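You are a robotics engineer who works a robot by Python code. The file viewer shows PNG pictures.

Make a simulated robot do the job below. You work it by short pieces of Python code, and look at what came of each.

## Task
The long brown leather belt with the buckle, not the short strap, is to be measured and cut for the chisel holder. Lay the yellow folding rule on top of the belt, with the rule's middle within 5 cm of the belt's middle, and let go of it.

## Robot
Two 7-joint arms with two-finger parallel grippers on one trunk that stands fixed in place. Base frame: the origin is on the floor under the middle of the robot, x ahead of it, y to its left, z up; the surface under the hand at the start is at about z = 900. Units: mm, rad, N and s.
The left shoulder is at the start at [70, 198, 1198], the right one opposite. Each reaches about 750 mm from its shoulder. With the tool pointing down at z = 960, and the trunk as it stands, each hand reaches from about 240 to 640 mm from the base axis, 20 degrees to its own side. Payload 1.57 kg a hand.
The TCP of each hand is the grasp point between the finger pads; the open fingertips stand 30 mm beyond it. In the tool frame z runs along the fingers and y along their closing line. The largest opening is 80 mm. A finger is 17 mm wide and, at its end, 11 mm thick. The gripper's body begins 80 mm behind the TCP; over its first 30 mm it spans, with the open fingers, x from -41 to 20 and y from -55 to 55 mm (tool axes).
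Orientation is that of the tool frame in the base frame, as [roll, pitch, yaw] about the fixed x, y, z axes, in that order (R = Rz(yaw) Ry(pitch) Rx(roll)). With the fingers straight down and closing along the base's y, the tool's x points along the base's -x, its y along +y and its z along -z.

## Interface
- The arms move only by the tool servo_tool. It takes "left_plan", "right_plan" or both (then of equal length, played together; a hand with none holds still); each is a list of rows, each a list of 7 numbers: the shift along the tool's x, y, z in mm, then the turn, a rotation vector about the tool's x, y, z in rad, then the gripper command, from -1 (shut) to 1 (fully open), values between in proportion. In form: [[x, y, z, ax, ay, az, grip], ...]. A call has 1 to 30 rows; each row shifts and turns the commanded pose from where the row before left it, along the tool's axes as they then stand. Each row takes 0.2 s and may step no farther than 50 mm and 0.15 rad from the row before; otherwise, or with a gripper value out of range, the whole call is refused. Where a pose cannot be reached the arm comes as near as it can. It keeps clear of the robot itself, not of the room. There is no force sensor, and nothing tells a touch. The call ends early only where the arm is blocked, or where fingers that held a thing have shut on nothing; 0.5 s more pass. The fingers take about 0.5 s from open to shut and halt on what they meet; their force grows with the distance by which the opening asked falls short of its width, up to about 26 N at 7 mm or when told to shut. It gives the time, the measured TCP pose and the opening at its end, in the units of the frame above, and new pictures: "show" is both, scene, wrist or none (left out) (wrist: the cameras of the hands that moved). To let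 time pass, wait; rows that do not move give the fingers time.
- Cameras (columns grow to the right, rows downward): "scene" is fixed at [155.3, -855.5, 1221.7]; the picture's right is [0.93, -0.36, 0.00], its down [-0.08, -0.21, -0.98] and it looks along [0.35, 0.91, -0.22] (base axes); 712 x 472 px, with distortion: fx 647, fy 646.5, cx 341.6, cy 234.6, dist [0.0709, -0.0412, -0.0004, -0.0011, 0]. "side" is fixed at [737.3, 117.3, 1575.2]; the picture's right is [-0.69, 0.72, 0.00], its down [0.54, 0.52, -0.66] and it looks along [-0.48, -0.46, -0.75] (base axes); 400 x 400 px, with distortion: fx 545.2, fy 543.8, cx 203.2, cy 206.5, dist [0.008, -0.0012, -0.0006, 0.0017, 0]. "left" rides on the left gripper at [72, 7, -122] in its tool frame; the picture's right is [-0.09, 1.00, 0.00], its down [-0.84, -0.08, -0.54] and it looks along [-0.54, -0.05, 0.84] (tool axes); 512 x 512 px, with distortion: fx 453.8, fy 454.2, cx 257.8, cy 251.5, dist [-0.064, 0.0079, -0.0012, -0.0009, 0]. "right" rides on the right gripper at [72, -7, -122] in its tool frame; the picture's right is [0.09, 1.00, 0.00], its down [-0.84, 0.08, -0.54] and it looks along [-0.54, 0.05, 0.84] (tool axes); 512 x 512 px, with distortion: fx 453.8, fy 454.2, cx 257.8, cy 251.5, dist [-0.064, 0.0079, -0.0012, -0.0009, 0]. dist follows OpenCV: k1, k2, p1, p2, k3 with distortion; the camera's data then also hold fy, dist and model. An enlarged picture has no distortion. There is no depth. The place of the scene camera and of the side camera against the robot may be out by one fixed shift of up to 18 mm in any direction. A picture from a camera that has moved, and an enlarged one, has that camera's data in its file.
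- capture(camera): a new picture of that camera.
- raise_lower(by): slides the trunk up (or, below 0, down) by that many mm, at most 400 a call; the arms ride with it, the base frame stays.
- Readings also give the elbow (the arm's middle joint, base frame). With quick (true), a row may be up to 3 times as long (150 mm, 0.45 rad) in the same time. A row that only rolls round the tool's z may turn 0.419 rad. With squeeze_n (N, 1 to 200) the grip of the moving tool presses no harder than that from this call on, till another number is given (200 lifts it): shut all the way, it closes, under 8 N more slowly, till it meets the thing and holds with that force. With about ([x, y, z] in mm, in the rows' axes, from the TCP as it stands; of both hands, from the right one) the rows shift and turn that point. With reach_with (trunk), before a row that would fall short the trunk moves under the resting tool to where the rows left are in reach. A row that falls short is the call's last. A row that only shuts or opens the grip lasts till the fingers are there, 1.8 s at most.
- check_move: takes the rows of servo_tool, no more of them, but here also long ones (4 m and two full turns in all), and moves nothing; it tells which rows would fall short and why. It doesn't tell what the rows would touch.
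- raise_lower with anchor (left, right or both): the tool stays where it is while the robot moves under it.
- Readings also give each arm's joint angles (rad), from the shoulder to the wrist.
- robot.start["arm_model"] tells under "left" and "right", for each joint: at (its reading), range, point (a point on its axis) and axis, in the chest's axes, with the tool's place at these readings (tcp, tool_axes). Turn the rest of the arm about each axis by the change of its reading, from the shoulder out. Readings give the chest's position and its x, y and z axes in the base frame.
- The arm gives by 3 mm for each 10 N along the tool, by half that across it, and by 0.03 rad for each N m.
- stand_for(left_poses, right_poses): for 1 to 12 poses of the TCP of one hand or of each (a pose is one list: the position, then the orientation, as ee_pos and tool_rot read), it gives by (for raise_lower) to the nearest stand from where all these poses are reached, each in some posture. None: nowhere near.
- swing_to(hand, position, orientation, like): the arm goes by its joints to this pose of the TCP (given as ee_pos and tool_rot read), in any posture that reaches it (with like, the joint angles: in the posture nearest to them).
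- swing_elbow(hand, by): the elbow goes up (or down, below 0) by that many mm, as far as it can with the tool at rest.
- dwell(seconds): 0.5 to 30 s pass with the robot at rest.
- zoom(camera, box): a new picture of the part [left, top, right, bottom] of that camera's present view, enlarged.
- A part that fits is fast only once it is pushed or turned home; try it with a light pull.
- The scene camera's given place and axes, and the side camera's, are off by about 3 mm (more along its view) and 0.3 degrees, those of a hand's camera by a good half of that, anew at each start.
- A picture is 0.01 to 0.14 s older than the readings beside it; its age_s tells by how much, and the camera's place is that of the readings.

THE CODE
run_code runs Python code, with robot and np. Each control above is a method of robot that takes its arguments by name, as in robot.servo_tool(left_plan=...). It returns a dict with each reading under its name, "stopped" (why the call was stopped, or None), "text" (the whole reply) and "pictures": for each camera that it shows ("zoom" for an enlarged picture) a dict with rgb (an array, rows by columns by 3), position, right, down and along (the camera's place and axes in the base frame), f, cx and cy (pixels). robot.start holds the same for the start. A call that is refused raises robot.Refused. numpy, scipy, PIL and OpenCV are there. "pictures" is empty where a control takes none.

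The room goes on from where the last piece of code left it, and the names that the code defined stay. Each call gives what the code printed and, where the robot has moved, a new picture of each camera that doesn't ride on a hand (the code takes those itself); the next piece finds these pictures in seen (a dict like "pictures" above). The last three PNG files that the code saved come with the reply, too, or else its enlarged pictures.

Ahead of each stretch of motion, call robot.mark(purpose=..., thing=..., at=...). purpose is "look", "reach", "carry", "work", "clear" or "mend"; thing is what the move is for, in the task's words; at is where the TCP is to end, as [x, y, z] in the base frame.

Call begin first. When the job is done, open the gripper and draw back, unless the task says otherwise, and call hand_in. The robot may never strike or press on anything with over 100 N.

Request:
begin()

```text
The code runs in /workdir/runs/start0.
time_s: 0.0
left_ee_pos: [389.2, -12.9, 1207.4]
left_tool_rot: [3.14, 0.0, -3.14]
left_gripper_width: 80.1
left_joint angles: [2.066, 0.307, -1.346, 1.656, 2.096, -1.873, 1.484]
left_elbow: [283.7, 246.8, 1322.2]
right_ee_pos: [317.4, -401.8, 1143.9]
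right_tool_rot: [3.141, -0.002, 3.14]
right_gripper_width: 80.1
right_joint angles: [0.801, 1.932, -0.356, 2.126, 2.046, -1.822, 0.412]
right_elbow: [29.9, -435.9, 1272.3]
trunk travel left (down, up): [-771.0, 169.0]
chest position: [2.3, -1.0, 1197.4]
chest axes: [[1.0, -0.0002, -0.0019], [0.0002, 1.0, 0.0013], [0.0019, -0.0013, 1.0]]
at 0 s; pictures: scene, side
```

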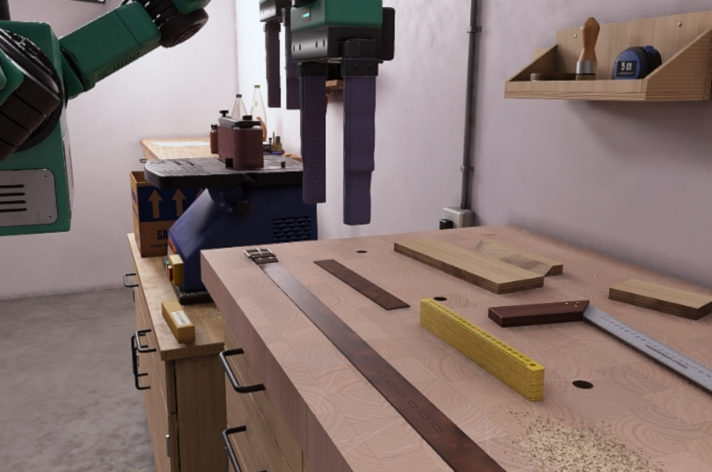

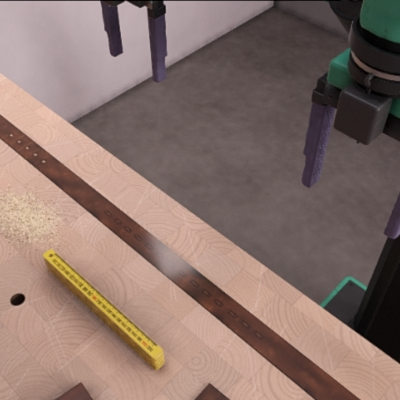

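```python
from PIL import Image
print(robot.start.keys())
P={}
for c in ['scene','side','left','right']:
    r=robot.capture(camera=c)
    P[c]=r['pictures'][c]
    print(c,{k:v for k,v in P[c].items() if k!='rgb'})
Image.fromarray(P['left']['rgb']).resize((1024,1024),Image.LANCZOS).save('l.png')
Image.fromarray(P['right']['rgb']).resize((1024,1024),Image.LANCZOS).save('r.png')
Image.fromarray(P['scene']['rgb']).resize((1424,944),Image.LANCZOS).save('s.png')
print(robot.start['arm_model'])
```

```text
dict_keys(['stopped', 'text', 'time_s', 'left_ee_pos', 'left_tool_rot', 'left_gripper_width', 'left_joint angles', 'left_elbow', 'right_ee_pos', 'right_tool_rot', 'right_gripper_width', 'right_joint angles', 'right_elbow', 'trunk travel left (down, up)', 'chest position', 'chest axes', 'pictures', 'arm_model'])
scene {'position': array([ 155.3, -855.5, 1221.7]), 'right': array([ 0.9342, -0.3567,  0.    ]), 'down': array([-0.0786, -0.2058, -0.9754]), 'along': array([ 0.3479,  0.9113, -0.2203]), 'f': 647.0, 'cx': 341.6, 'cy': 234.6, 'fy': 646.5, 'dist': array([ 0.0709, -0.0412, -0.0004, -0.0011,  0.    ]), 'model': 'radial', 'age_s': 0.058}
side {'position': array([ 737.3,  117.3, 1575.2]), 'right': array([-0.6898,  0.724 ,  0.    ]), 'down': array([ 0.5411,  0.5156, -0.6644]), 'along': array([-0.481 , -0.4583, -0.7474]), 'f': 545.2, 'cx': 203.2, 'cy': 206.5, 'fy': 543.8, 'dist': array([ 0.008 , -0.0012, -0.0006,  0.0017,  0.    ]), 'model': 'radial', 'age_s': 0.052}
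left {'position': array([ 318.2,   -7.4, 1328.8]), 'right': array([ 9.400e-02,  9.956e-01, -5.000e-04]), 'down': array([ 0.8372, -0.0788,  0.5413]), 'along': array([ 0.5389, -0.0513, -0.8409]), 'f': 453.8, 'cx': 257.8, 'cy': 251.5, 'fy': 454.2, 'dist': array([-0.064 ,  0.0079, -0.0012, -0.0009,  0.    ]), 'model': 'radial', 'age_s': 0.053}
right {'position': array([ 244.3, -409.9, 1265.3]), 'right': array([-0.0922,  0.9958, -0.    ]), 'down': array([0.8367, 0.0775, 0.5421]), 'along': array([ 0.5397,  0.0499, -0.8403]), 'f': 453.8, 'cx': 257.8, 'cy': 251.5, 'fy': 454.2, 'dist': array([-0.064 ,  0.0079, -0.0012, -0.0009,  0.    ]), 'model': 'radial', 'age_s': 0.051}
{'left': {'at': [2.06595, 0.30788, -1.34565, 1.65597, 2.09597, -1.87256, 1.48423], 'range': [[-1.15192, 2.96706], [-0.40143, 2.56563], [-2.56563, 2.56563], [0.03491, 2.51327], [-2.86234, 2.86234], [-2.00713, 2.00713], [-3.00197, 3.00197]], 'point': [[67.7, 135.1, 0.3], [67.7, 199.9, 0.2], [130.5, 222.7, 34.2], [281.3, 250.0, 123.0], [312.2, 169.4, 163.6], [385.2, -10.1, 221.6], [385.4, -10.1, 166.6]], 'axis': [[0.0, -1.0, 0.0013], [-0.4768, 0.0011, 0.879], [-0.8377, -0.3036, -0.454], [0.5242, -0.2138, -0.8243], [-0.0814, 0.951, -0.2984], [-0.9963, -0.0862, -0.003], [-0.0031, 0.0009, 1.0]], 'slides': [False, False, False, False, False, False, False], 'tcp': [385.9, -10.3, 11.6], 'tool_axes': [[-1.0, 0.0003, -0.0031], [0.0003, 1.0, -0.0009], [0.0031, -0.0009, -1.0]]}, 'right': {'at': [0.80076, 1.9319, -0.3564, 2.12599, 2.04605, -1.82177, 0.41242], 'range': [[-1.15192, 2.96706], [-0.40143, 2.56563], [-2.56563, 2.56563], [0.03491, 2.51327], [-2.86234, 2.86234], [-2.00713, 2.00713], [-3.00197, 3.00197]], 'point': [[67.7, -132.0, 0.6], [67.7, -196.8, 0.7], [48.7, -266.9, 19.2], [28.9, -433.9, 74.7], [116.8, -422.3, 110.0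], [311.7, -399.5, 158.6], [311.9, -399.6, 103.6]], 'axis': [[0.0, -1.0, 0.0013], [-0.6948, -0.0009, -0.7192], [-0.2541, -0.9352, 0.2467], [-0.3881, 0.3322, 0.8597], [0.8868, 0.3887, 0.2502], [0.4008, -0.9162, 0.0028], [0.0027, -0.0018, -1.0]], 'slides': [False, False, False, False, False, False, False], 'tcp': [312.3, -399.9, -51.4], 'tool_axes': [[-1.0, 0.0001, -0.0027], [0.0001, 1.0, -0.0018], [0.0027, -0.0018, -1.0]]}}
at 0 s; pictures: l.png, r.png, s.png
```

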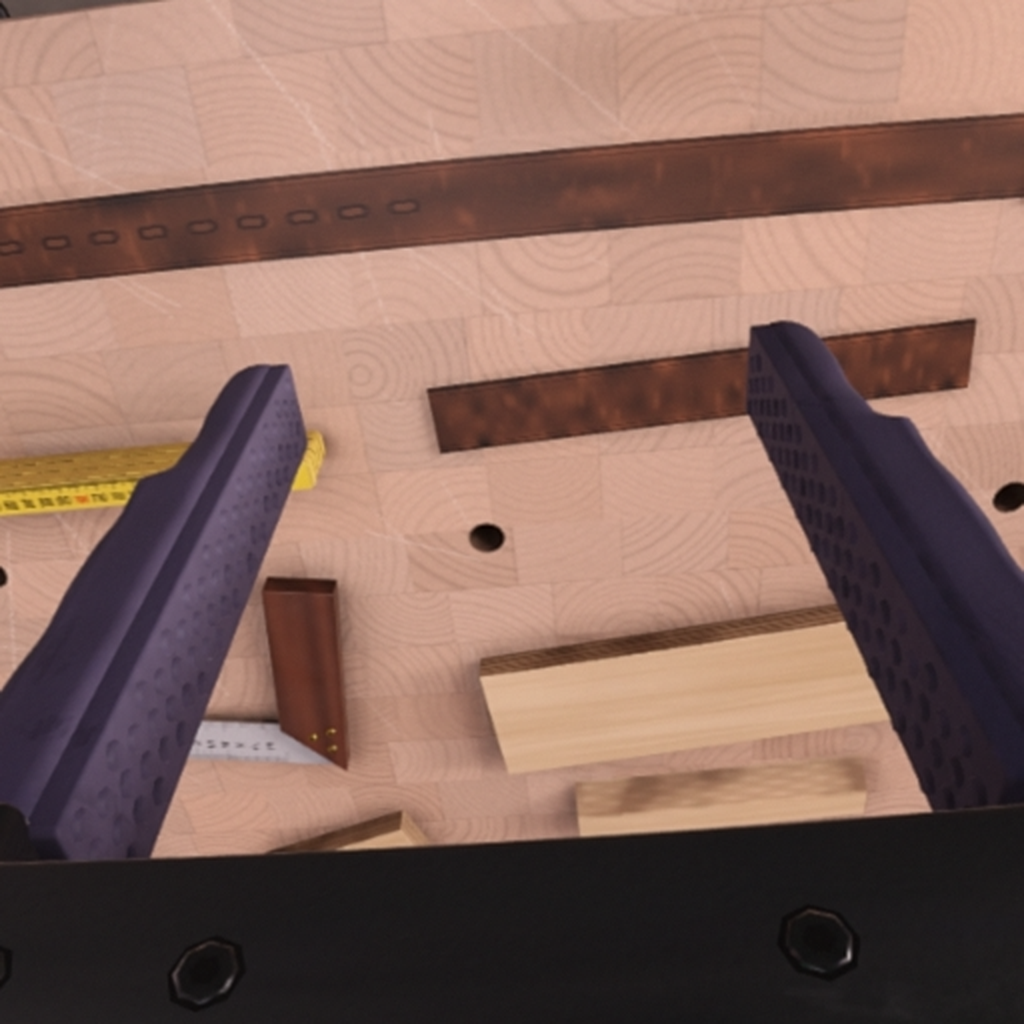

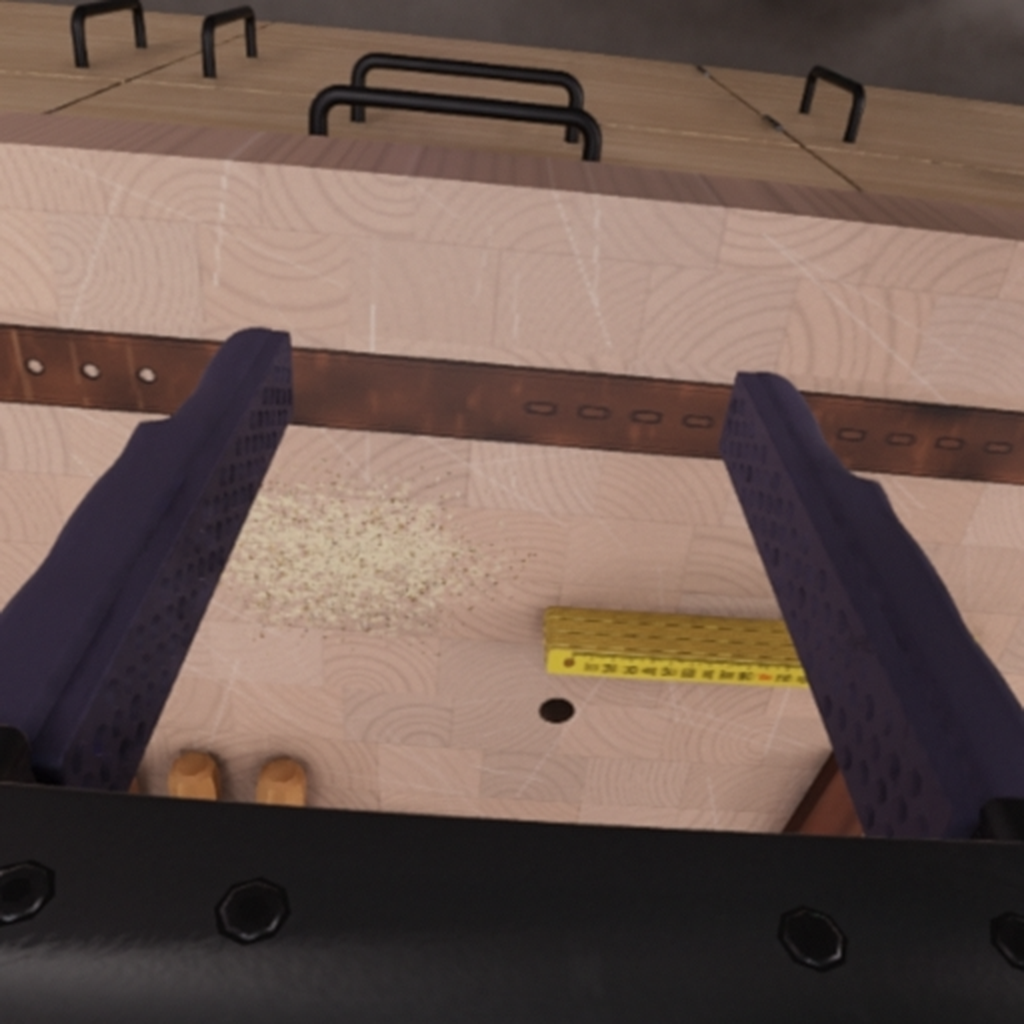

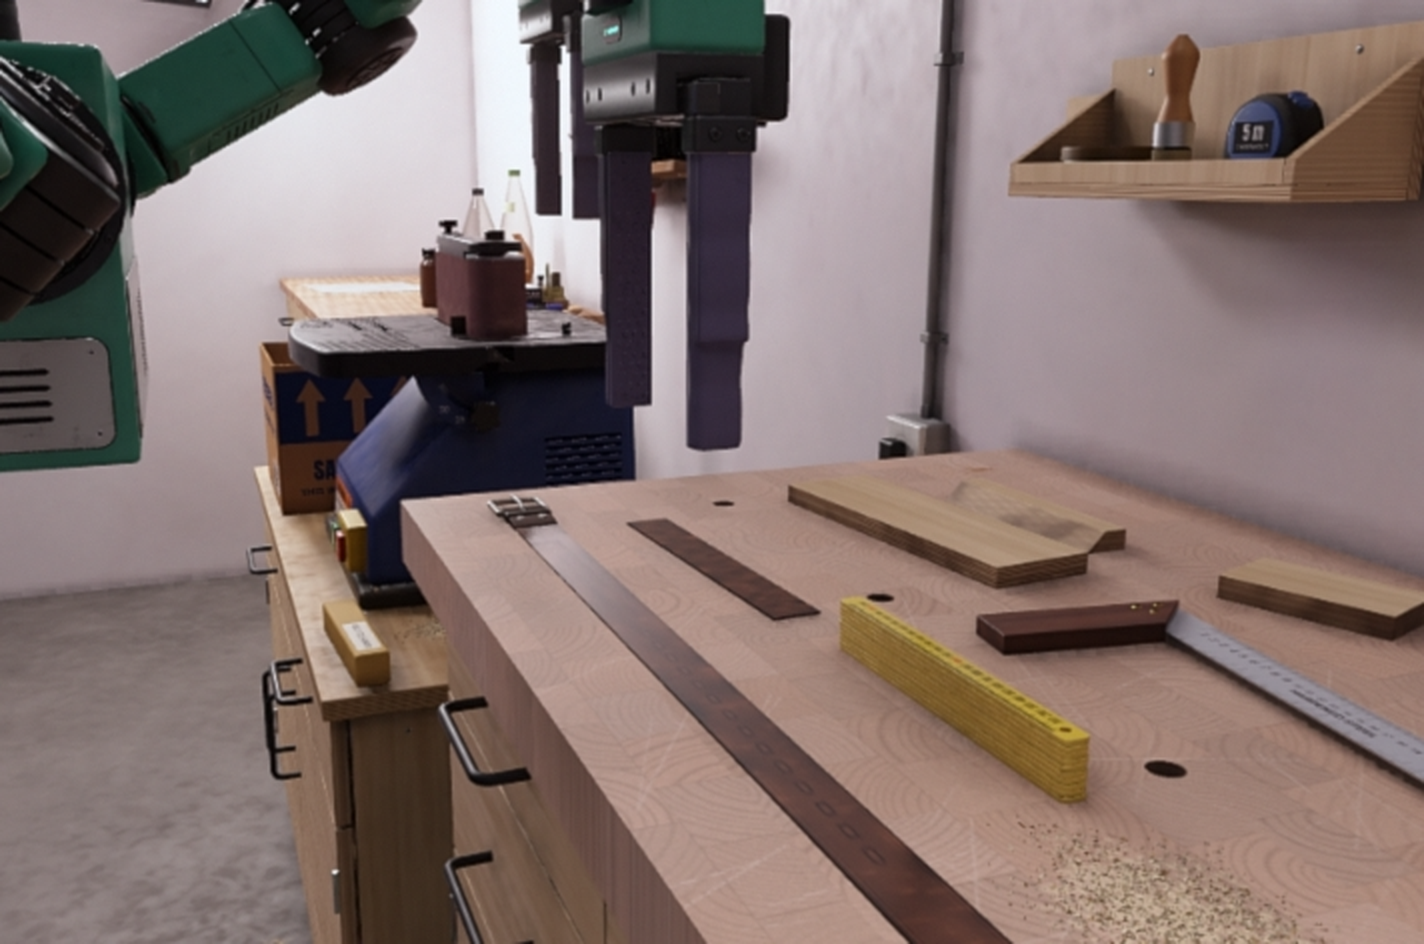

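```python
import cv2
from scipy.spatial.transform import Rotation as Rot
def ray(p,u,v):
    K=np.array([[p['f'],0,p['cx']],[0,p.get('fy',p['f']),p['cy']],[0,0,1.]])
    d=p.get('dist',None)
    d=np.zeros(5) if d is None else np.array(d,float)
    x,y=cv2.undistortPoints(np.array([[[u,v]]],float),K,d)[0,0]
    r=x*np.array(p['right'])+y*np.array(p['down'])+np.array(p['along'])
    return np.array(p['position'],float),r/np.linalg.norm(r)
def onz(p,u,v,z):
    o,r=ray(p,u,v); return o+r*(z-o[2])/r[2]
def proj(p,X):
    X=np.atleast_2d(np.array(X,float))-p['position']
    C=np.stack([X@p['right'],X@p['down'],X@p['along']],1)
    K=np.array([[p['f'],0,p['cx']],[0,p.get('fy',p['f']),p['cy']],[0,0,1.]])
    d=p.get('dist',None)
    d=np.zeros(5) if d is None else np.array(d,float)
    return cv2.projectPoints(C,np.zeros(3),np.zeros(3),K,d)[0][:,0]
def tri(obs):
    A=np.zeros((3,3));b=np.zeros(3);rs=[]
    for p,u,v in obs:
        o,r=ray(p,u,v);M=np.eye(3)-np.outer(r,r);A+=M;b+=M@o;rs.append((o,M))
    X=np.linalg.solve(A,b)
    return X,[round(float(np.linalg.norm(M@(X-o))),1) for o,M in rs]
np.set_printoptions(precision=1,suppress=True)
Z={}
def zoom(name,cam,box):
    r=robot.zoom(camera=cam,box=box);Z[name]=r['pictures']['zoom']
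    Image.fromarray(Z[name]['rgb']).save(name+'.png');print(name,Z[name]['rgb'].shape,{k:v for k,v in Z[name].items() if k!='rgb'})
zoom('a','scene',[405,275,565,415])
zoom('b','side',[30,235,180,385])
zoom('c','side',[0,90,110,200])
```

```text
a (475, 712, 3) {'position': array([ 155.3, -855.5, 1221.7]), 'right': array([ 0.9, -0.4,  0. ]), 'down': array([-0.1, -0.2, -1. ]), 'along': array([ 0.3,  0.9, -0.2]), 'f': 2202.9, 'cx': -129.3, 'cy': -137.0, 'age_s': 0.058}
b (400, 400, 3) {'position': array([ 737.3,  117.3, 1575.2]), 'right': array([-0.7,  0.7,  0. ]), 'down': array([ 0.5,  0.5, -0.7]), 'along': array([-0.5, -0.5, -0.7]), 'f': 1449.5, 'cx': 461.2, 'cy': -76.0, 'age_s': 0.052}
c (400, 400, 3) {'position': array([ 737.3,  117.3, 1575.2]), 'right': array([-0.7,  0.7,  0. ]), 'down': array([ 0.5,  0.5, -0.7]), 'along': array([-0.5, -0.5, -0.7]), 'f': 1977.9, 'cx': 738.0, 'cy': 423.5, 'age_s': 0.052}
at 0 s; pictures: a.png, b.png, c.png
```

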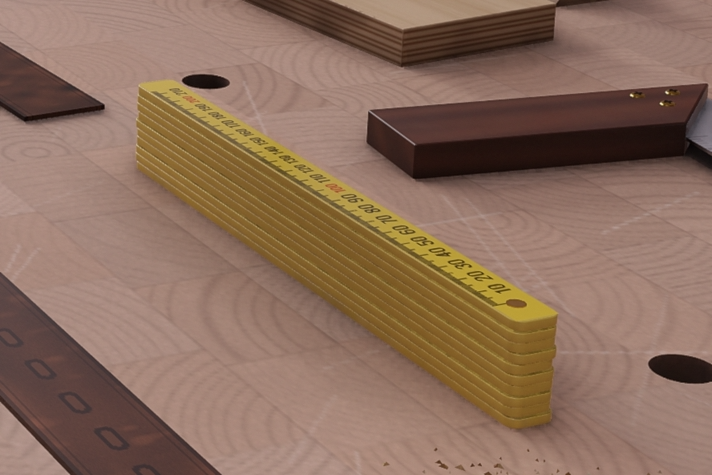

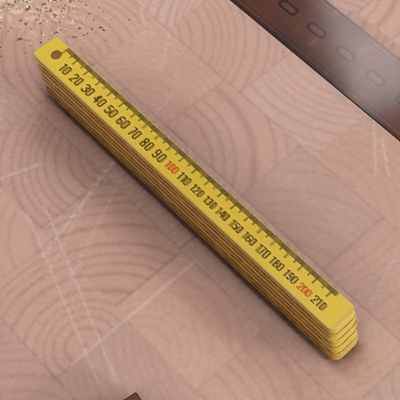

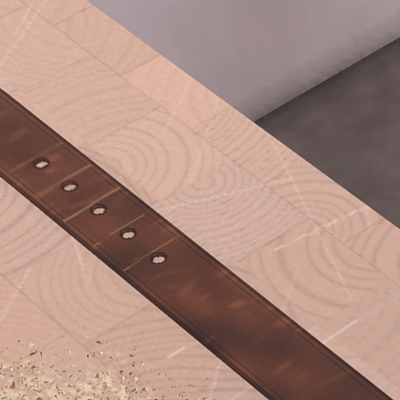

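```python
print('hole1',tri([(P['scene'],582.5,384.2),(P['side'],17.5,299),(P['right'],278,355)]))
print('hole1 s+r',tri([(P['scene'],582.5,384.2),(P['right'],278,355)]))
print('hole1 s+side',tri([(P['scene'],582.5,384.2),(P['side'],17.5,299)]))
print('hole2',tri([(P['scene'],440,298.5),(P['left'],243,268.5)]))
print('rivet',tri([(Z['a'],516,303),(Z['b'],56,55),(P['right'],284.3,331)]))
print('rivet',tri([(Z['a'],516,303),(Z['b'],56,55)]))
print('100',tri([(P['left'],41,249),(P['right'],382.5,338.5)]))
print('100',tri([(Z['a'],335,188),(Z['b'],172,168)]))
zoom('d','right',[256,180,512,360])
zoom('e','left',[0,80,230,280])
zoom('f','scene',[230,235,300,280])
```

```text
hole1 (array([ 614.9, -354.9,  912.6]), [5.8, 5.0, 8.9])
hole1 s+r (array([ 608.6, -356. ,  915.7]), [6.8, 6.8])
hole1 s+side (array([ 618.9, -353.5,  917.6]), [1.3, 1.3])
hole2 (array([611.6, -53. , 915.1]), [6.4, 6.4])
rivet (array([ 547.2, -358.2,  946.5]), [5.7, 4.6, 8.6])
rivet (array([ 551.5, -356.6,  951.1]), [1.1, 1.1])
100 (array([ 547.3, -256.7,  934.7]), [0.6, 0.6])
100 (array([ 553. , -256.9,  950.9]), [1.3, 1.3])
d (512, 512, 3) {'position': array([ 244.3, -409.9, 1265.3]), 'right': array([-0.1,  1. , -0. ]), 'down': array([0.8, 0.1, 0.5]), 'along': array([ 0.5,  0. , -0.8]), 'f': 883.9, 'cx': 3.4, 'cy': 218.2, 'age_s': 0.051}
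e (512, 512, 3) {'position': array([ 318.2,   -7.4, 1328.8]), 'right': array([ 0.1,  1. , -0. ]), 'down': array([ 0.8, -0.1,  0.5]), 'along': array([ 0.5, -0.1, -0.8]), 'f': 980.0, 'cx': 572.0, 'cy': 414.3, 'age_s': 0.053}
f (475, 712, 3) {'position': array([ 155.3, -855.5, 1221.7]), 'right': array([ 0.9, -0.4,  0. ]), 'down': array([-0.1, -0.2, -1. ]), 'along': array([ 0.3,  0.9, -0.2]), 'f': 6604.6, 'cx': 1135.9, 'cy': 3.3, 'age_s': 0.058}
at 0 s; pictures: d.png, e.png, f.png
```

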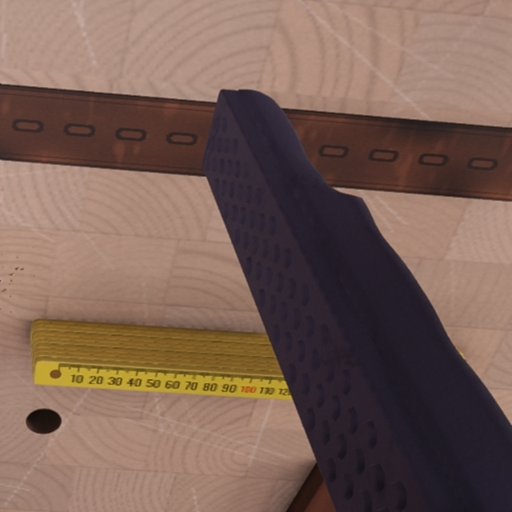

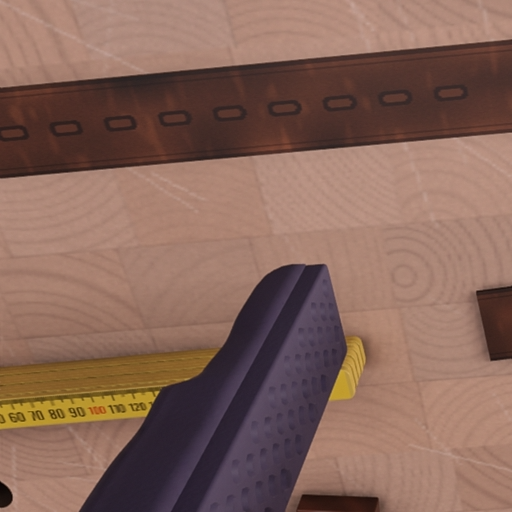

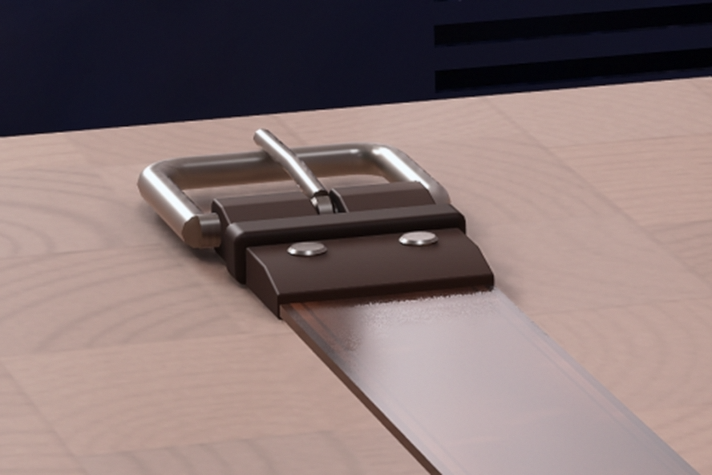

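```python
a1=tri([(Z['e'],97.5,410.5),(Z['d'],248.5,389.5)]);print(a1)
a2=tri([(Z['a'],335,188),(Z['b'],172,168)]);print(a2)
sh=a1[0]-a2[0];print('shift',sh)
def fix(p):
    q=dict(p);q['position']=np.array(p['position'])+sh;return q
S,D=fix(P['scene']),fix(P['side'])
za,zb,zc,zf=fix(Z['a']),fix(Z['b']),fix(Z['c']),fix(Z['f'])
print('hole1',tri([(S,582.5,384.2),(D,17.5,299),(P['right'],278,355)]))
print('hole2',tri([(S,440,298.5),(P['left'],243,268.5)]))
zt=935
print('rule top corners side',[onz(zb,*q,zt) for q in [(33,53),(57,37),(354,307),(331,329)]])
print('rule top corners scene',[onz(za,*q,zt) for q in [(136,84),(170,79),(560,314),(516,324)]])
print('rule bottom scene',[onz(za,*q,901) for q in [(136,166),(514,431),(553,421)]])
print('belt edges left',[onz(P['left'],u/2,v/2,904) for u,v in [(0,208),(0,287),(512,153),(512,236),(1020,114),(1020,197)]])
print('belt edges right',[onz(P['right'],u/2,v/2,904) for u,v in [(0,324),(0,402),(512,366),(512,443),(1020,412),(1020,483)]])
print('belt holes',[onz(zc,*q,904) for q in [(41,164),(69,186),(98,210),(128,234),(158,258),(0,130)]])
print('belt holes r',[onz(P['right'],u/2,v/2,904) for u,v in [(35,366),(90,371),(147,375)]])
print('side belt end',onz(D,0,114,904),onz(D,0,138,904))
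print('buckle',onz(zf,280,305,905),onz(zf,494,290,905),onz(zf,150,175,908),onz(zf,385,155,908))
print('bench corner',onz(S,201,250,901))
print('pattern',onz(Z['d'],28,126,904),onz(Z['e'],451,93,904))
```

```text
(array([ 547.6, -256.7,  935. ]), [0.4, 0.4])
(array([ 553. , -256.9,  950.9]), [1.3, 1.3])
shift [ -5.3   0.2 -15.9]
hole1 (array([ 613.6, -353.2,  901.7]), [1.2, 1.4, 0.3])
hole2 (array([612.7, -52.4, 902.2]), [0.3, 0.3])
rule top corners side [array([ 554.7, -367.3,  935. ]), array([ 539.5, -366.9,  935. ]), array([ 537.8, -136.6,  935. ]), array([ 552.8, -136.3,  935. ])]
rule top corners scene [array([ 535.2, -133.8,  935. ]), array([ 550.4, -133.1,  935. ]), array([ 552.4, -366.9,  935. ]), array([ 536.1, -368. ,  935. ])]
rule bottom scene [array([ 536.6, -133. ,  901. ]), array([ 537.9, -368.2,  901. ]), array([ 552.6, -367.1,  901. ])]
belt edges left [array([ 403.8, -259.2,  904. ]), array([ 441. , -274.2,  904. ]), array([404.4, -17.3, 904. ]), array([441.9, -21. , 904. ]), array([406., 211., 904.]), array([443.5, 217.8, 904. ])]
belt edges right [array([ 406.1, -616.8,  904. ]), array([ 444.1, -624.6,  904. ]), array([ 406.4, -396.5,  904. ]), array([ 444.2, -393.1,  904. ]), array([ 406.5, -164.7,  904. ]), array([ 443.1, -149.8,  904. ])]
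belt holes [array([ 425.4, -657.8,  904. ]), array([ 425.1, -633.5,  904. ]), array([ 425.3, -608.2,  904. ]), array([ 425.2, -583.1,  904. ]), array([ 425.1, -558.6,  904. ]), array([ 425. , -695.5,  904. ])]
belt holes r [array([ 424.8, -605. ,  904. ]), array([ 425.1, -580.7,  904. ]), array([ 424.9, -555.5,  904. ])]
side belt end [ 405.9 -725.2  904. ] [ 443.9 -665.6  904. ]
buckle [403.5 221.5 905. ] [440.5 217.8 905. ] [400.2 307.5 908. ] [444.3 306.8 908. ]
bench corner [330.  376.1 901. ]
pattern [ 425.5 -381.9  904. ] [423.7 -69.3 904. ]
at 0 s; pictures: none, as the robot has not moved
```

```python
def Rm(rpy): return Rot.from_euler('xyz',rpy).as_matrix()
Rdown=np.diag([-1.,1,-1])
def Ryaw(deg): return Rot.from_euler('z',deg,degrees=True).as_matrix()@Rdown
p0=np.array(robot.start['right_ee_pos']);R0=Rm(robot.start['right_tool_rot'])
camT={k:R0.T@np.array(P['right'][k]) for k in ['right','down','along']};camT['position']=R0.T@(P['right']['position']-p0)
def camat(p,R):
    q=dict(P['right']);q['position']=p+R@camT['position']
    for k in ['right','down','along']: q[k]=R@camT[k]
    return q
for pos in [(340,-387,1144),(370,-367,1140),(400,-347,1135),(430,-327,1125),(430,-370,1135),(470,-350,1130)]:
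    for yaw in [-20,-30,-45,-60,-75,-90]:
        c=camat(np.array(pos,float),Ryaw(yaw))
        print(pos,yaw,proj(c,[[425,-760,904],[425,-800,904],[546,-251,935]]).round().tolist())
```

```text
(340, -387, 1144) -20 [[-80.0, 265.0], [-111.0, 272.0], [461.0, 274.0]]
(340, -387, 1144) -30 [[-27.0, 308.0], [-53.0, 320.0], [500.0, 242.0]]
(340, -387, 1144) -45 [[54.0, 357.0], [34.0, 372.0], [551.0, 180.0]]
(340, -387, 1144) -60 [[136.0, 387.0], [121.0, 405.0], [593.0, 102.0]]
(340, -387, 1144) -75 [[218.0, 402.0], [208.0, 421.0], [618.0, 6.0]]
(340, -387, 1144) -90 [[300.0, 402.0], [295.0, 422.0], [619.0, -104.0]]
(370, -367, 1140) -20 [[-118.0, 246.0], [-149.0, 255.0], [440.0, 255.0]]
(370, -367, 1140) -30 [[-63.0, 296.0], [-89.0, 308.0], [473.0, 225.0]]
(370, -367, 1140) -45 [[21.0, 352.0], [1.0, 368.0], [517.0, 170.0]]
(370, -367, 1140) -60 [[105.0, 389.0], [92.0, 406.0], [550.0, 100.0]]
(370, -367, 1140) -75 [[189.0, 409.0], [181.0, 428.0], [568.0, 18.0]]
(370, -367, 1140) -90 [[273.0, 414.0], [270.0, 433.0], [565.0, -75.0]]
(400, -347, 1135) -20 [[-158.0, 228.0], [-190.0, 237.0], [416.0, 234.0]]
(400, -347, 1135) -30 [[-101.0, 284.0], [-127.0, 297.0], [444.0, 208.0]]
(400, -347, 1135) -45 [[-14.0, 348.0], [-32.0, 364.0], [480.0, 159.0]]
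(400, -347, 1135) -60 [[74.0, 391.0], [61.0, 409.0], [506.0, 100.0]]
(400, -347, 1135) -75 [[161.0, 416.0], [154.0, 435.0], [518.0, 30.0]]
(400, -347, 1135) -90 [[248.0, 426.0], [245.0, 445.0], [512.0, -45.0]]
(430, -327, 1125) -20 [[-206.0, 210.0], [-237.0, 220.0], [391.0, 214.0]]
(430, -327, 1125) -30 [[-145.0, 275.0], [-170.0, 288.0], [414.0, 192.0]]
(430, -327, 1125) -45 [[-52.0, 348.0], [-70.0, 363.0], [443.0, 150.0]]
(430, -327, 1125) -60 [[40.0, 397.0], [29.0, 414.0], [463.0, 101.0]]
(430, -327, 1125) -75 [[132.0, 427.0], [126.0, 445.0], [470.0, 44.0]]
(430, -327, 1125) -90 [[223.0, 441.0], [221.0, 459.0], [462.0, -15.0]]
(430, -370, 1135) -20 [[-162.0, 194.0], [-195.0, 204.0], [442.0, 196.0]]
(430, -370, 1135) -30 [[-109.0, 254.0], [-136.0, 268.0], [465.0, 165.0]]
(430, -370, 1135) -45 [[-27.0, 323.0], [-46.0, 340.0], [491.0, 109.0]]
(430, -370, 1135) -60 [[57.0, 370.0], [45.0, 389.0], [505.0, 45.0]]
(430, -370, 1135) -75 [[141.0, 399.0], [134.0, 419.0], [501.0, -26.0]]
(430, -370, 1135) -90 [[225.0, 413.0], [223.0, 433.0], [477.0, -97.0]]
(470, -350, 1130) -20 [[-215.0, 161.0], [-248.0, 173.0], [415.0, 158.0]]
(470, -350, 1130) -30 [[-160.0, 232.0], [-186.0, 247.0], [430.0, 130.0]]
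(470, -350, 1130) -45 [[-73.0, 312.0], [-90.0, 330.0], [443.0, 84.0]]
(470, -350, 1130) -60 [[15.0, 368.0], [5.0, 387.0], [445.0, 33.0]]
(470, -350, 1130) -75 [[104.0, 405.0], [98.0, 424.0], [433.0, -19.0]]
(470, -350, 1130) -90 [[191.0, 424.0], [191.0, 443.0], [405.0, -68.0]]
at 0 s; pictures: none, as the robot has not moved
```

```python
def rows_from(p,R,poses):
    rows=[]
    for q,Q,g in poses:
        q=np.array(q,float)
        d=R.T@(q-p);w=Rot.from_matrix(R.T@Q).as_rotvec()
        rows.append([*map(float,d),*map(float,w),float(g)]);p,R=q,Q
    return rows
def bez(pts,t):
    pts=[np.array(q,float) for q in pts]
    while len(pts)>1: pts=[(1-t)*a+t*b for a,b in zip(pts[:-1],pts[1:])]
    return pts[0]
W1=np.array([388,-384,1144.]);Y1=-66
print(proj(camat(W1,Ryaw(Y1)),[[425,-760,904],[425,-800,904]]))
seg1=[(bez([p0,(340,-400,1144),W1],i/8),Ryaw(Y1*i/8),1) for i in range(1,9)]
W2=np.array([546,-251,1000.])
seg2=[(bez([W1,(470,-350,1144),(546,-251,1090),W2],i/8),Ryaw(Y1+(-89.6-Y1)*min(1,i/4)),1-0.8*min(1,i/6)) for i in range(1,9)]
rest=[((546,-251,939),Ryaw(-89.6),0.2),((546,-251,980),Ryaw(-89.6),0.2),((425,-230,980),Ryaw(-90),0.2),((425,-230,942),Ryaw(-90),0.2),((425,-230,1060),Ryaw(-90),0.2)]
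r=robot.check_move(right_plan=rows_from(p0,R0,seg1+seg2+rest));print(r['text'])
print(np.round(rows_from(p0,R0,seg1+seg2),2).tolist())
```

```text
[[130.4 383. ]
 [119.1 401.9]]
every row is in reach
[[-6.05, 0.68, -0.04, 0.0, -0.0, 0.14, 1.0], [-6.61, 2.09, -0.02, 0.0, 0.0, 0.14, 1.0], [-6.88, 3.66, -0.02, 0.0, 0.0, 0.14, 1.0], [-6.82, 5.35, -0.01, 0.0, 0.0, 0.14, 1.0], [-6.4, 7.07, -0.01, 0.0, 0.0, 0.14, 1.0], [-5.62, 8.78, -0.01, 0.0, 0.0, 0.14, 1.0], [-4.48, 10.39, -0.0, 0.0, 0.0, 0.14, 1.0], [-3.0, 11.83, -0.0, 0.0, 0.0, 0.14, 1.0], [1.8, 34.0, 2.5, 0.0, 0.0, 0.1, 0.87], [9.68, 33.62, 7.35, 0.0, 0.0, 0.1, 0.73], [15.75, 30.77, 11.99, 0.0, 0.0, 0.1, 0.6], [19.49, 26.02, 16.42, 0.0, 0.0, 0.1, 0.47], [20.49, 20.02, 20.64, 0.0, 0.0, 0.0, 0.33], [17.01, 15.33, 24.64, 0.0, 0.0, 0.0, 0.2], [11.61, 9.81, 28.44, 0.0, 0.0, 0.0, 0.2], [4.3, 3.46, 32.03, 0.0, 0.0, 0.0, 0.2]]
at 0 s; pictures: scene, side
```

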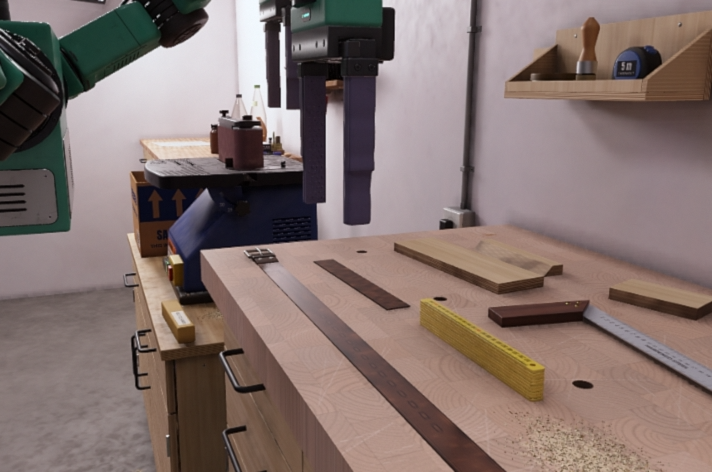

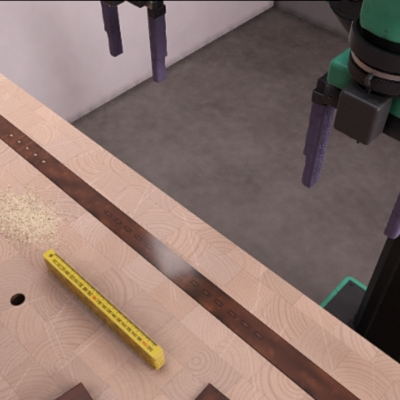

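```python
robot.mark(purpose='reach',thing='yellow folding rule',at=[546,-251,939])
r=robot.servo_tool(right_plan=rows_from(p0,R0,seg1),show='wrist');print(r['text'])
Q1=r['pictures']['right']
Image.fromarray(Q1['rgb']).resize((1024,1024),Image.LANCZOS).save('r.png')
zoom('g','right',[60,290,220,450])
```

```text
time_s: 2.9
left_ee_pos: [388.9, -13.2, 1207.3]
left_tool_rot: [3.138, -0.001, -3.14]
left_gripper_width: 80.1
left_joint angles: [2.066, 0.305, -1.346, 1.655, 2.098, -1.874, 1.485]
left_elbow: [287.8, 246.6, 1319.8]
right_ee_pos: [387.1, -385.0, 1145.0]
right_tool_rot: [3.14, -0.003, 1.991]
right_gripper_width: 80.1
right_joint angles: [0.072, 2.119, 0.162, 1.895, 2.166, -1.599, 1.51]
right_elbow: [84.6, -407.9, 1334.8]
right joints allow a turn about the tool's z of: [1.745, -4.538]
trunk travel left (down, up): [-771.0, 169.0]
chest position: [2.5, -1.0, 1197.0]
chest axes: [[1.0, 0.0, -0.002], [0.0, 1.0, 0.0012], [0.002, -0.0012, 1.0]]
g (512, 512, 3) {'position': array([ 349.8, -322.3, 1267.2]), 'right': array([0.9, 0.5, 0. ]), 'down': array([ 0.4, -0.7,  0.5]), 'along': array([ 0.3, -0.5, -0.8]), 'f': 1407.4, 'cx': 628.7, 'cy': -119.5, 'age_s': 0.025}
at 3 s; pictures: scene, side, r.png, g.png
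```

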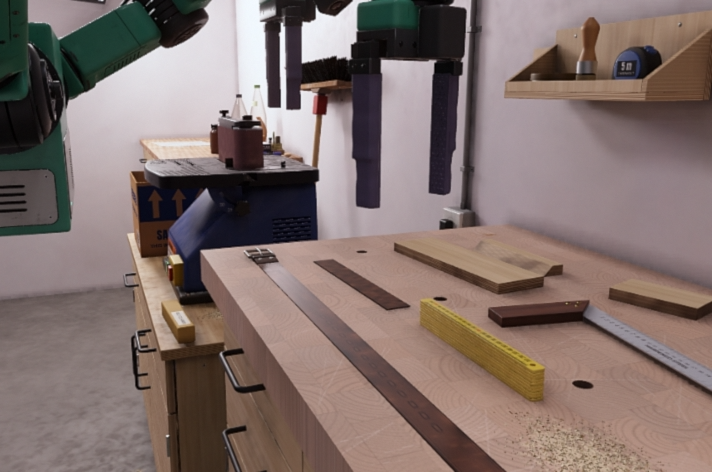

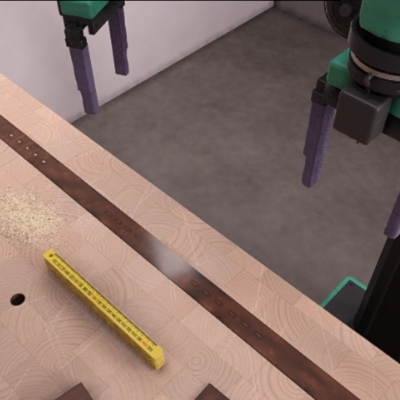

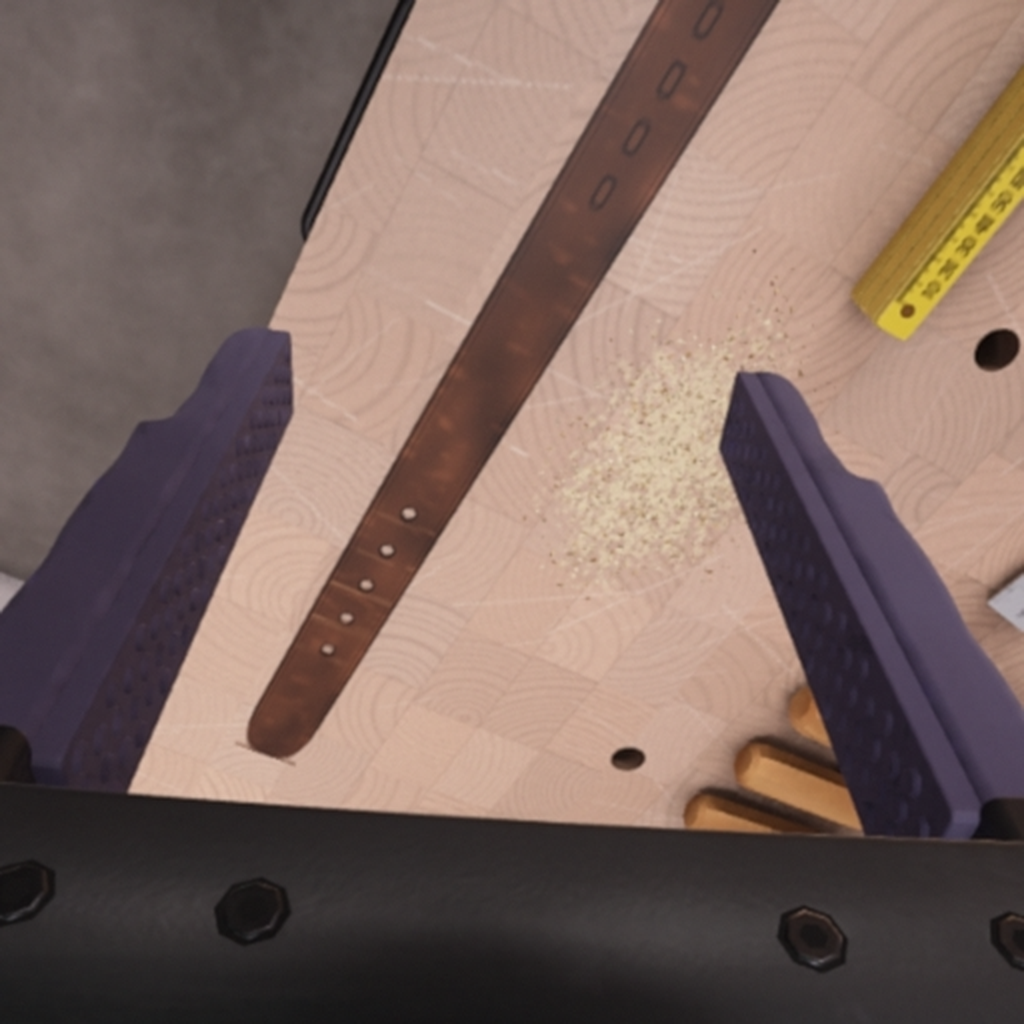

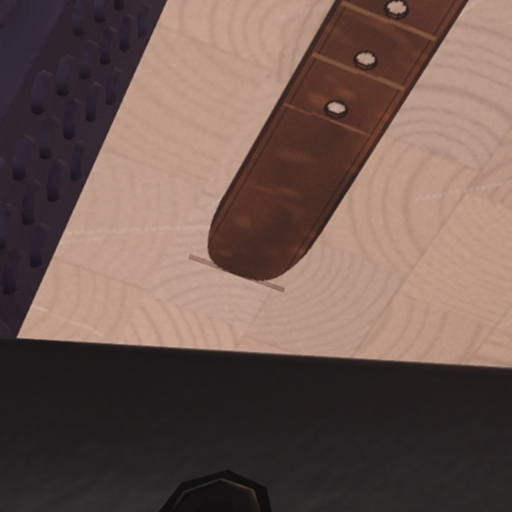

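```python
print('tail',onz(Z['g'],238,273,904))
print('hole',onz(Z['g'],336,108,904), tri([(Z['g'],336,108),(zc,41,164)]))
print('rivet',tri([(Q1,907/2-.25,311/2-.25),(Z['d'],55.5,374)]),onz(Q1,907/2-.25,311/2-.25,935),onz(Z['d'],55.5,374,935))
print('dog',tri([(Q1,997/2-.25,350/2-.25),(Z['d'],44,421)]))
print('dog',tri([(Q1,997/2-.25,350/2-.25),(Z['d'],44,421),(S,582.5,384.2),(D,17.5,299)]))
print('pattern',onz(Q1,603/2,192/2,905),onz(Q1,709/2,17/2,905))
```

```text
tail [ 423.5 -746.2  904. ]
hole [ 423.3 -653.1  904. ] (array([ 424.5, -657.5,  901.9]), [1.9, 1.9])
rivet (array([ 543.2, -355.6,  937.9]), [0.8, 0.8]) [ 544.2 -355.2  935. ] [ 546.7 -355.7  935. ]
dog (array([ 610.2, -352.2,  904.4]), [0.8, 0.8])
dog (array([ 613.3, -352.6,  901.5]), [1.6, 0.6, 0.6, 2.0])
pattern [ 423.8 -381.   905. ] [ 423.8 -309.5  905. ]
at 3 s; pictures: none, as the robot has not moved
```

```python
W2=np.array([545.5,-250,990.])
seg2=[(bez([W1,(470,-350,1144),(545.5,-250,1085),W2],i/8),Ryaw(Y1+(-89.6-Y1)*min(1,i/4)),1-0.8*min(1,i/6)) for i in range(1,9)]
robot.mark(purpose='reach',thing='yellow folding rule',at=[545.5,-250,939])
r=robot.servo_tool(right_plan=rows_from(W1,Ryaw(Y1),seg2),show='wrist');print(r['text'])
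Q2=r['pictures']['right']
Image.fromarray(Q2['rgb']).resize((1024,1024),Image.LANCZOS).save('r.png')
```

```text
time_s: 5.4
left_ee_pos: [389.6, -12.7, 1207.1]
left_tool_rot: [3.14, -0.001, -3.14]
left_gripper_width: 80.1
left_joint angles: [2.068, 0.307, -1.344, 1.658, 2.098, -1.873, 1.489]
left_elbow: [284.8, 245.9, 1323.3]
right_ee_pos: [546.1, -250.6, 988.5]
right_tool_rot: [3.141, -0.003, 1.576]
right_gripper_width: 48.0
right_joint angles: [-1.045, 2.543, 0.768, 1.424, 2.101, -1.197, 2.114]
right_elbow: [267.4, -321.1, 1289.9]
right joints allow a turn about the tool's z of: [0.873, -5.061]
trunk travel left (down, up): [-771.0, 169.0]
chest position: [4.3, -1.3, 1197.5]
chest axes: [[1.0, 0.0, -0.0033], [0.0, 1.0, 0.0007], [0.0033, -0.0007, 1.0]]
at 5 s; pictures: scene, side, r.png
```

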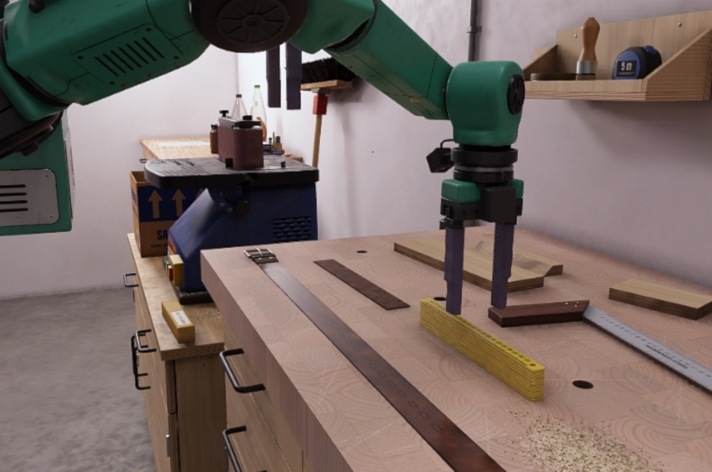

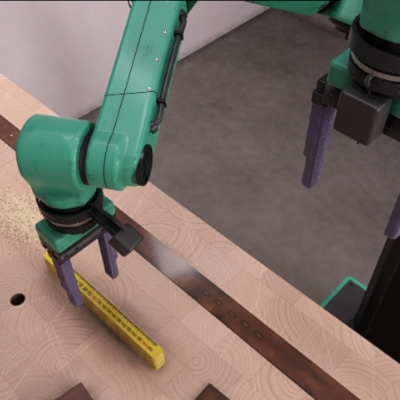

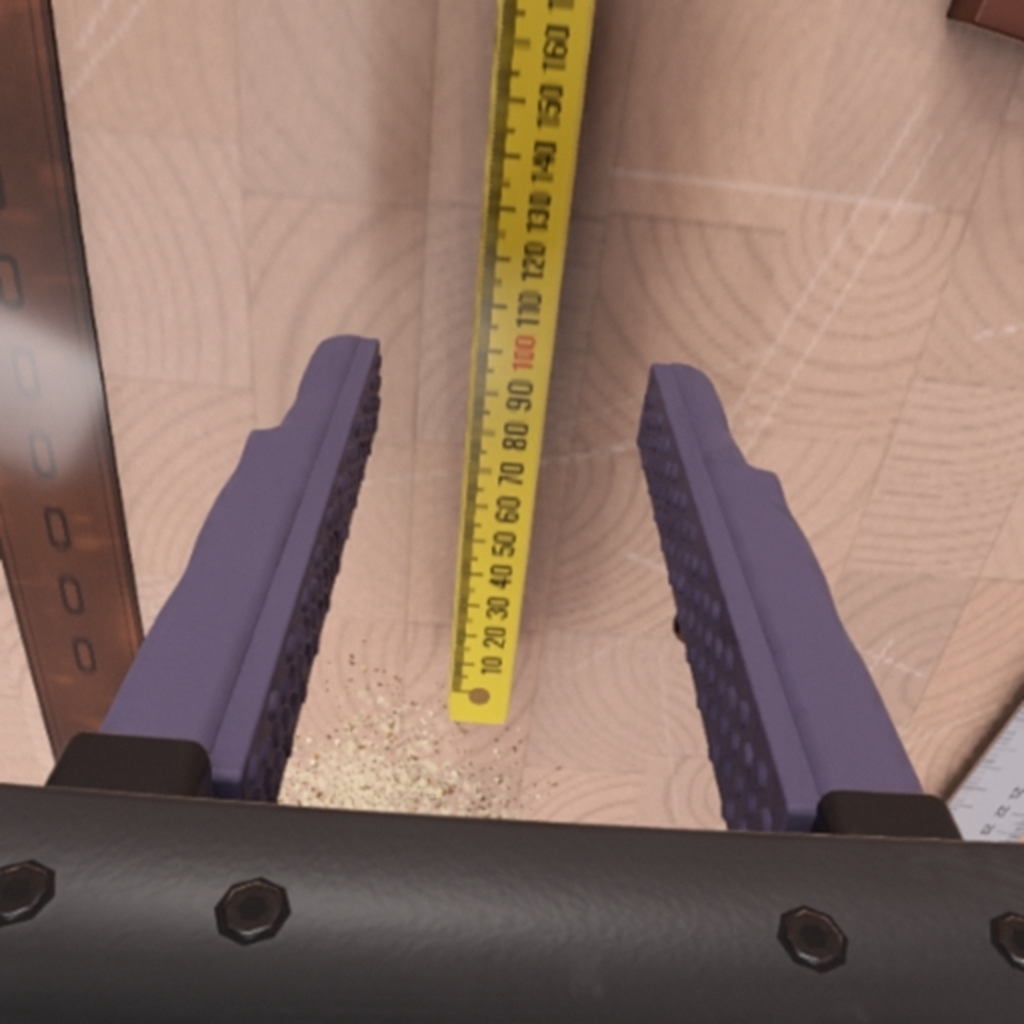

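```python
for u,v in [(499,2),(594,2),(475,350),(552,350),(449,720),(505,724),(479,696)]:
    print(onz(Q2,u/2-.25,v/2-.25,935))
print('100',tri([(Q2,523/2-.25,353/2-.25),(Z['e'],97.5,410.5),(Z['d'],248.5,389.5)]))
print('tips',onz(Q2,379/2,340/2,958.5),onz(Q2,653/2,365/2,958.5))
print('belt',onz(Q2,84/2,656/2,905),onz(Q2,57/2,528/2,905),onz(Q2,51/2,2/2,905))
Rg=Ryaw(-89.6)
rest=[((545.5,-250,940),Rg,0.2),((545.5,-250,975),Rg,0.2),((424.5,-224,975),Ryaw(-90),0.2),((424.5,-224,942),Ryaw(-90),0.2),((424.5,-224,1060),Ryaw(-90),0.2)]
print(robot.check_move(right_plan=rows_from(W2,Rg,rest))['text'])
```

```text
[ 536.2 -190.   935. ]
[ 552.2 -188.4  935. ]
[ 536.8 -253.9  935. ]
[ 552.5 -252.3  935. ]
[ 537.6 -360.6  935. ]
[ 552.7 -360.7  935. ]
[ 545. -351.  935.]
100 (array([ 547.4, -255.7,  934.5]), [1.9, 0.9, 1.3])
tips [ 520.1 -243.6  958.5] [ 569.  -243.7  958.5]
belt [ 425.9 -376.7  905. ] [ 426.1 -329.6  905. ] [ 446.  -199.2  905. ]
every row is in reach
at 5 s; pictures: scene, side
```

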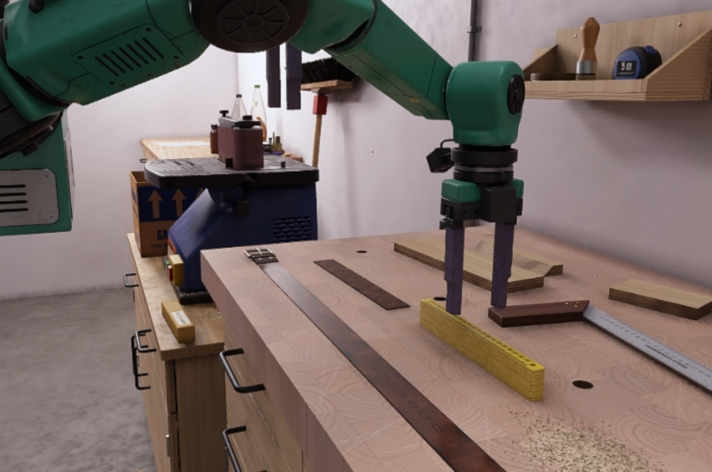

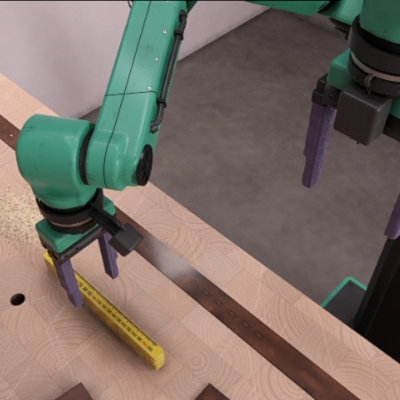

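```python
G=np.array([545.5,-250,941.])
seg=[((545.5,-250,z),Rg,0.2) for z in (972,955,945,941)]+[(G,Rg,-1)]
robot.mark(purpose='reach',thing='yellow folding rule',at=G.tolist())
r=robot.servo_tool(right_plan=rows_from(W2,Rg,seg),show='wrist');print(r['text'])
rg=r
Q3=r['pictures']['right']
Image.fromarray(Q3['rgb']).resize((1024,1024),Image.LANCZOS).save('r.png')
zoom('h','scene',[405,275,565,415])
```

```text
time_s: 7.3
left_ee_pos: [389.1, -12.7, 1207.3]
left_tool_rot: [3.14, -0.001, -3.14]
left_gripper_width: 80.1
left_joint angles: [2.068, 0.307, -1.344, 1.658, 2.098, -1.873, 1.489]
left_elbow: [284.8, 245.9, 1323.3]
right_ee_pos: [544.9, -251.1, 943.4]
right_tool_rot: [-3.141, -0.004, 1.577]
right_gripper_width: 16.5
right_joint angles: [-1.133, 2.555, 0.74, 1.426, 2.065, -1.094, 2.128]
right_elbow: [278.4, -320.4, 1272.3]
right joints allow a turn about the tool's z of: [0.873, -5.061]
trunk travel left (down, up): [-771.0, 169.0]
chest position: [3.8, -1.2, 1197.6]
chest axes: [[1.0, 0.0, -0.0028], [0.0, 1.0, 0.0006], [0.0028, -0.0006, 1.0]]
h (475, 712, 3) {'position': array([ 155.3, -855.5, 1221.7]), 'right': array([ 0.9, -0.4,  0. ]), 'down': array([-0.1, -0.2, -1. ]), 'along': array([ 0.3,  0.9, -0.2]), 'f': 2202.9, 'cx': -129.3, 'cy': -137.0, 'age_s': 0.069}
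at 7 s; pictures: scene, side, r.png, h.png
```

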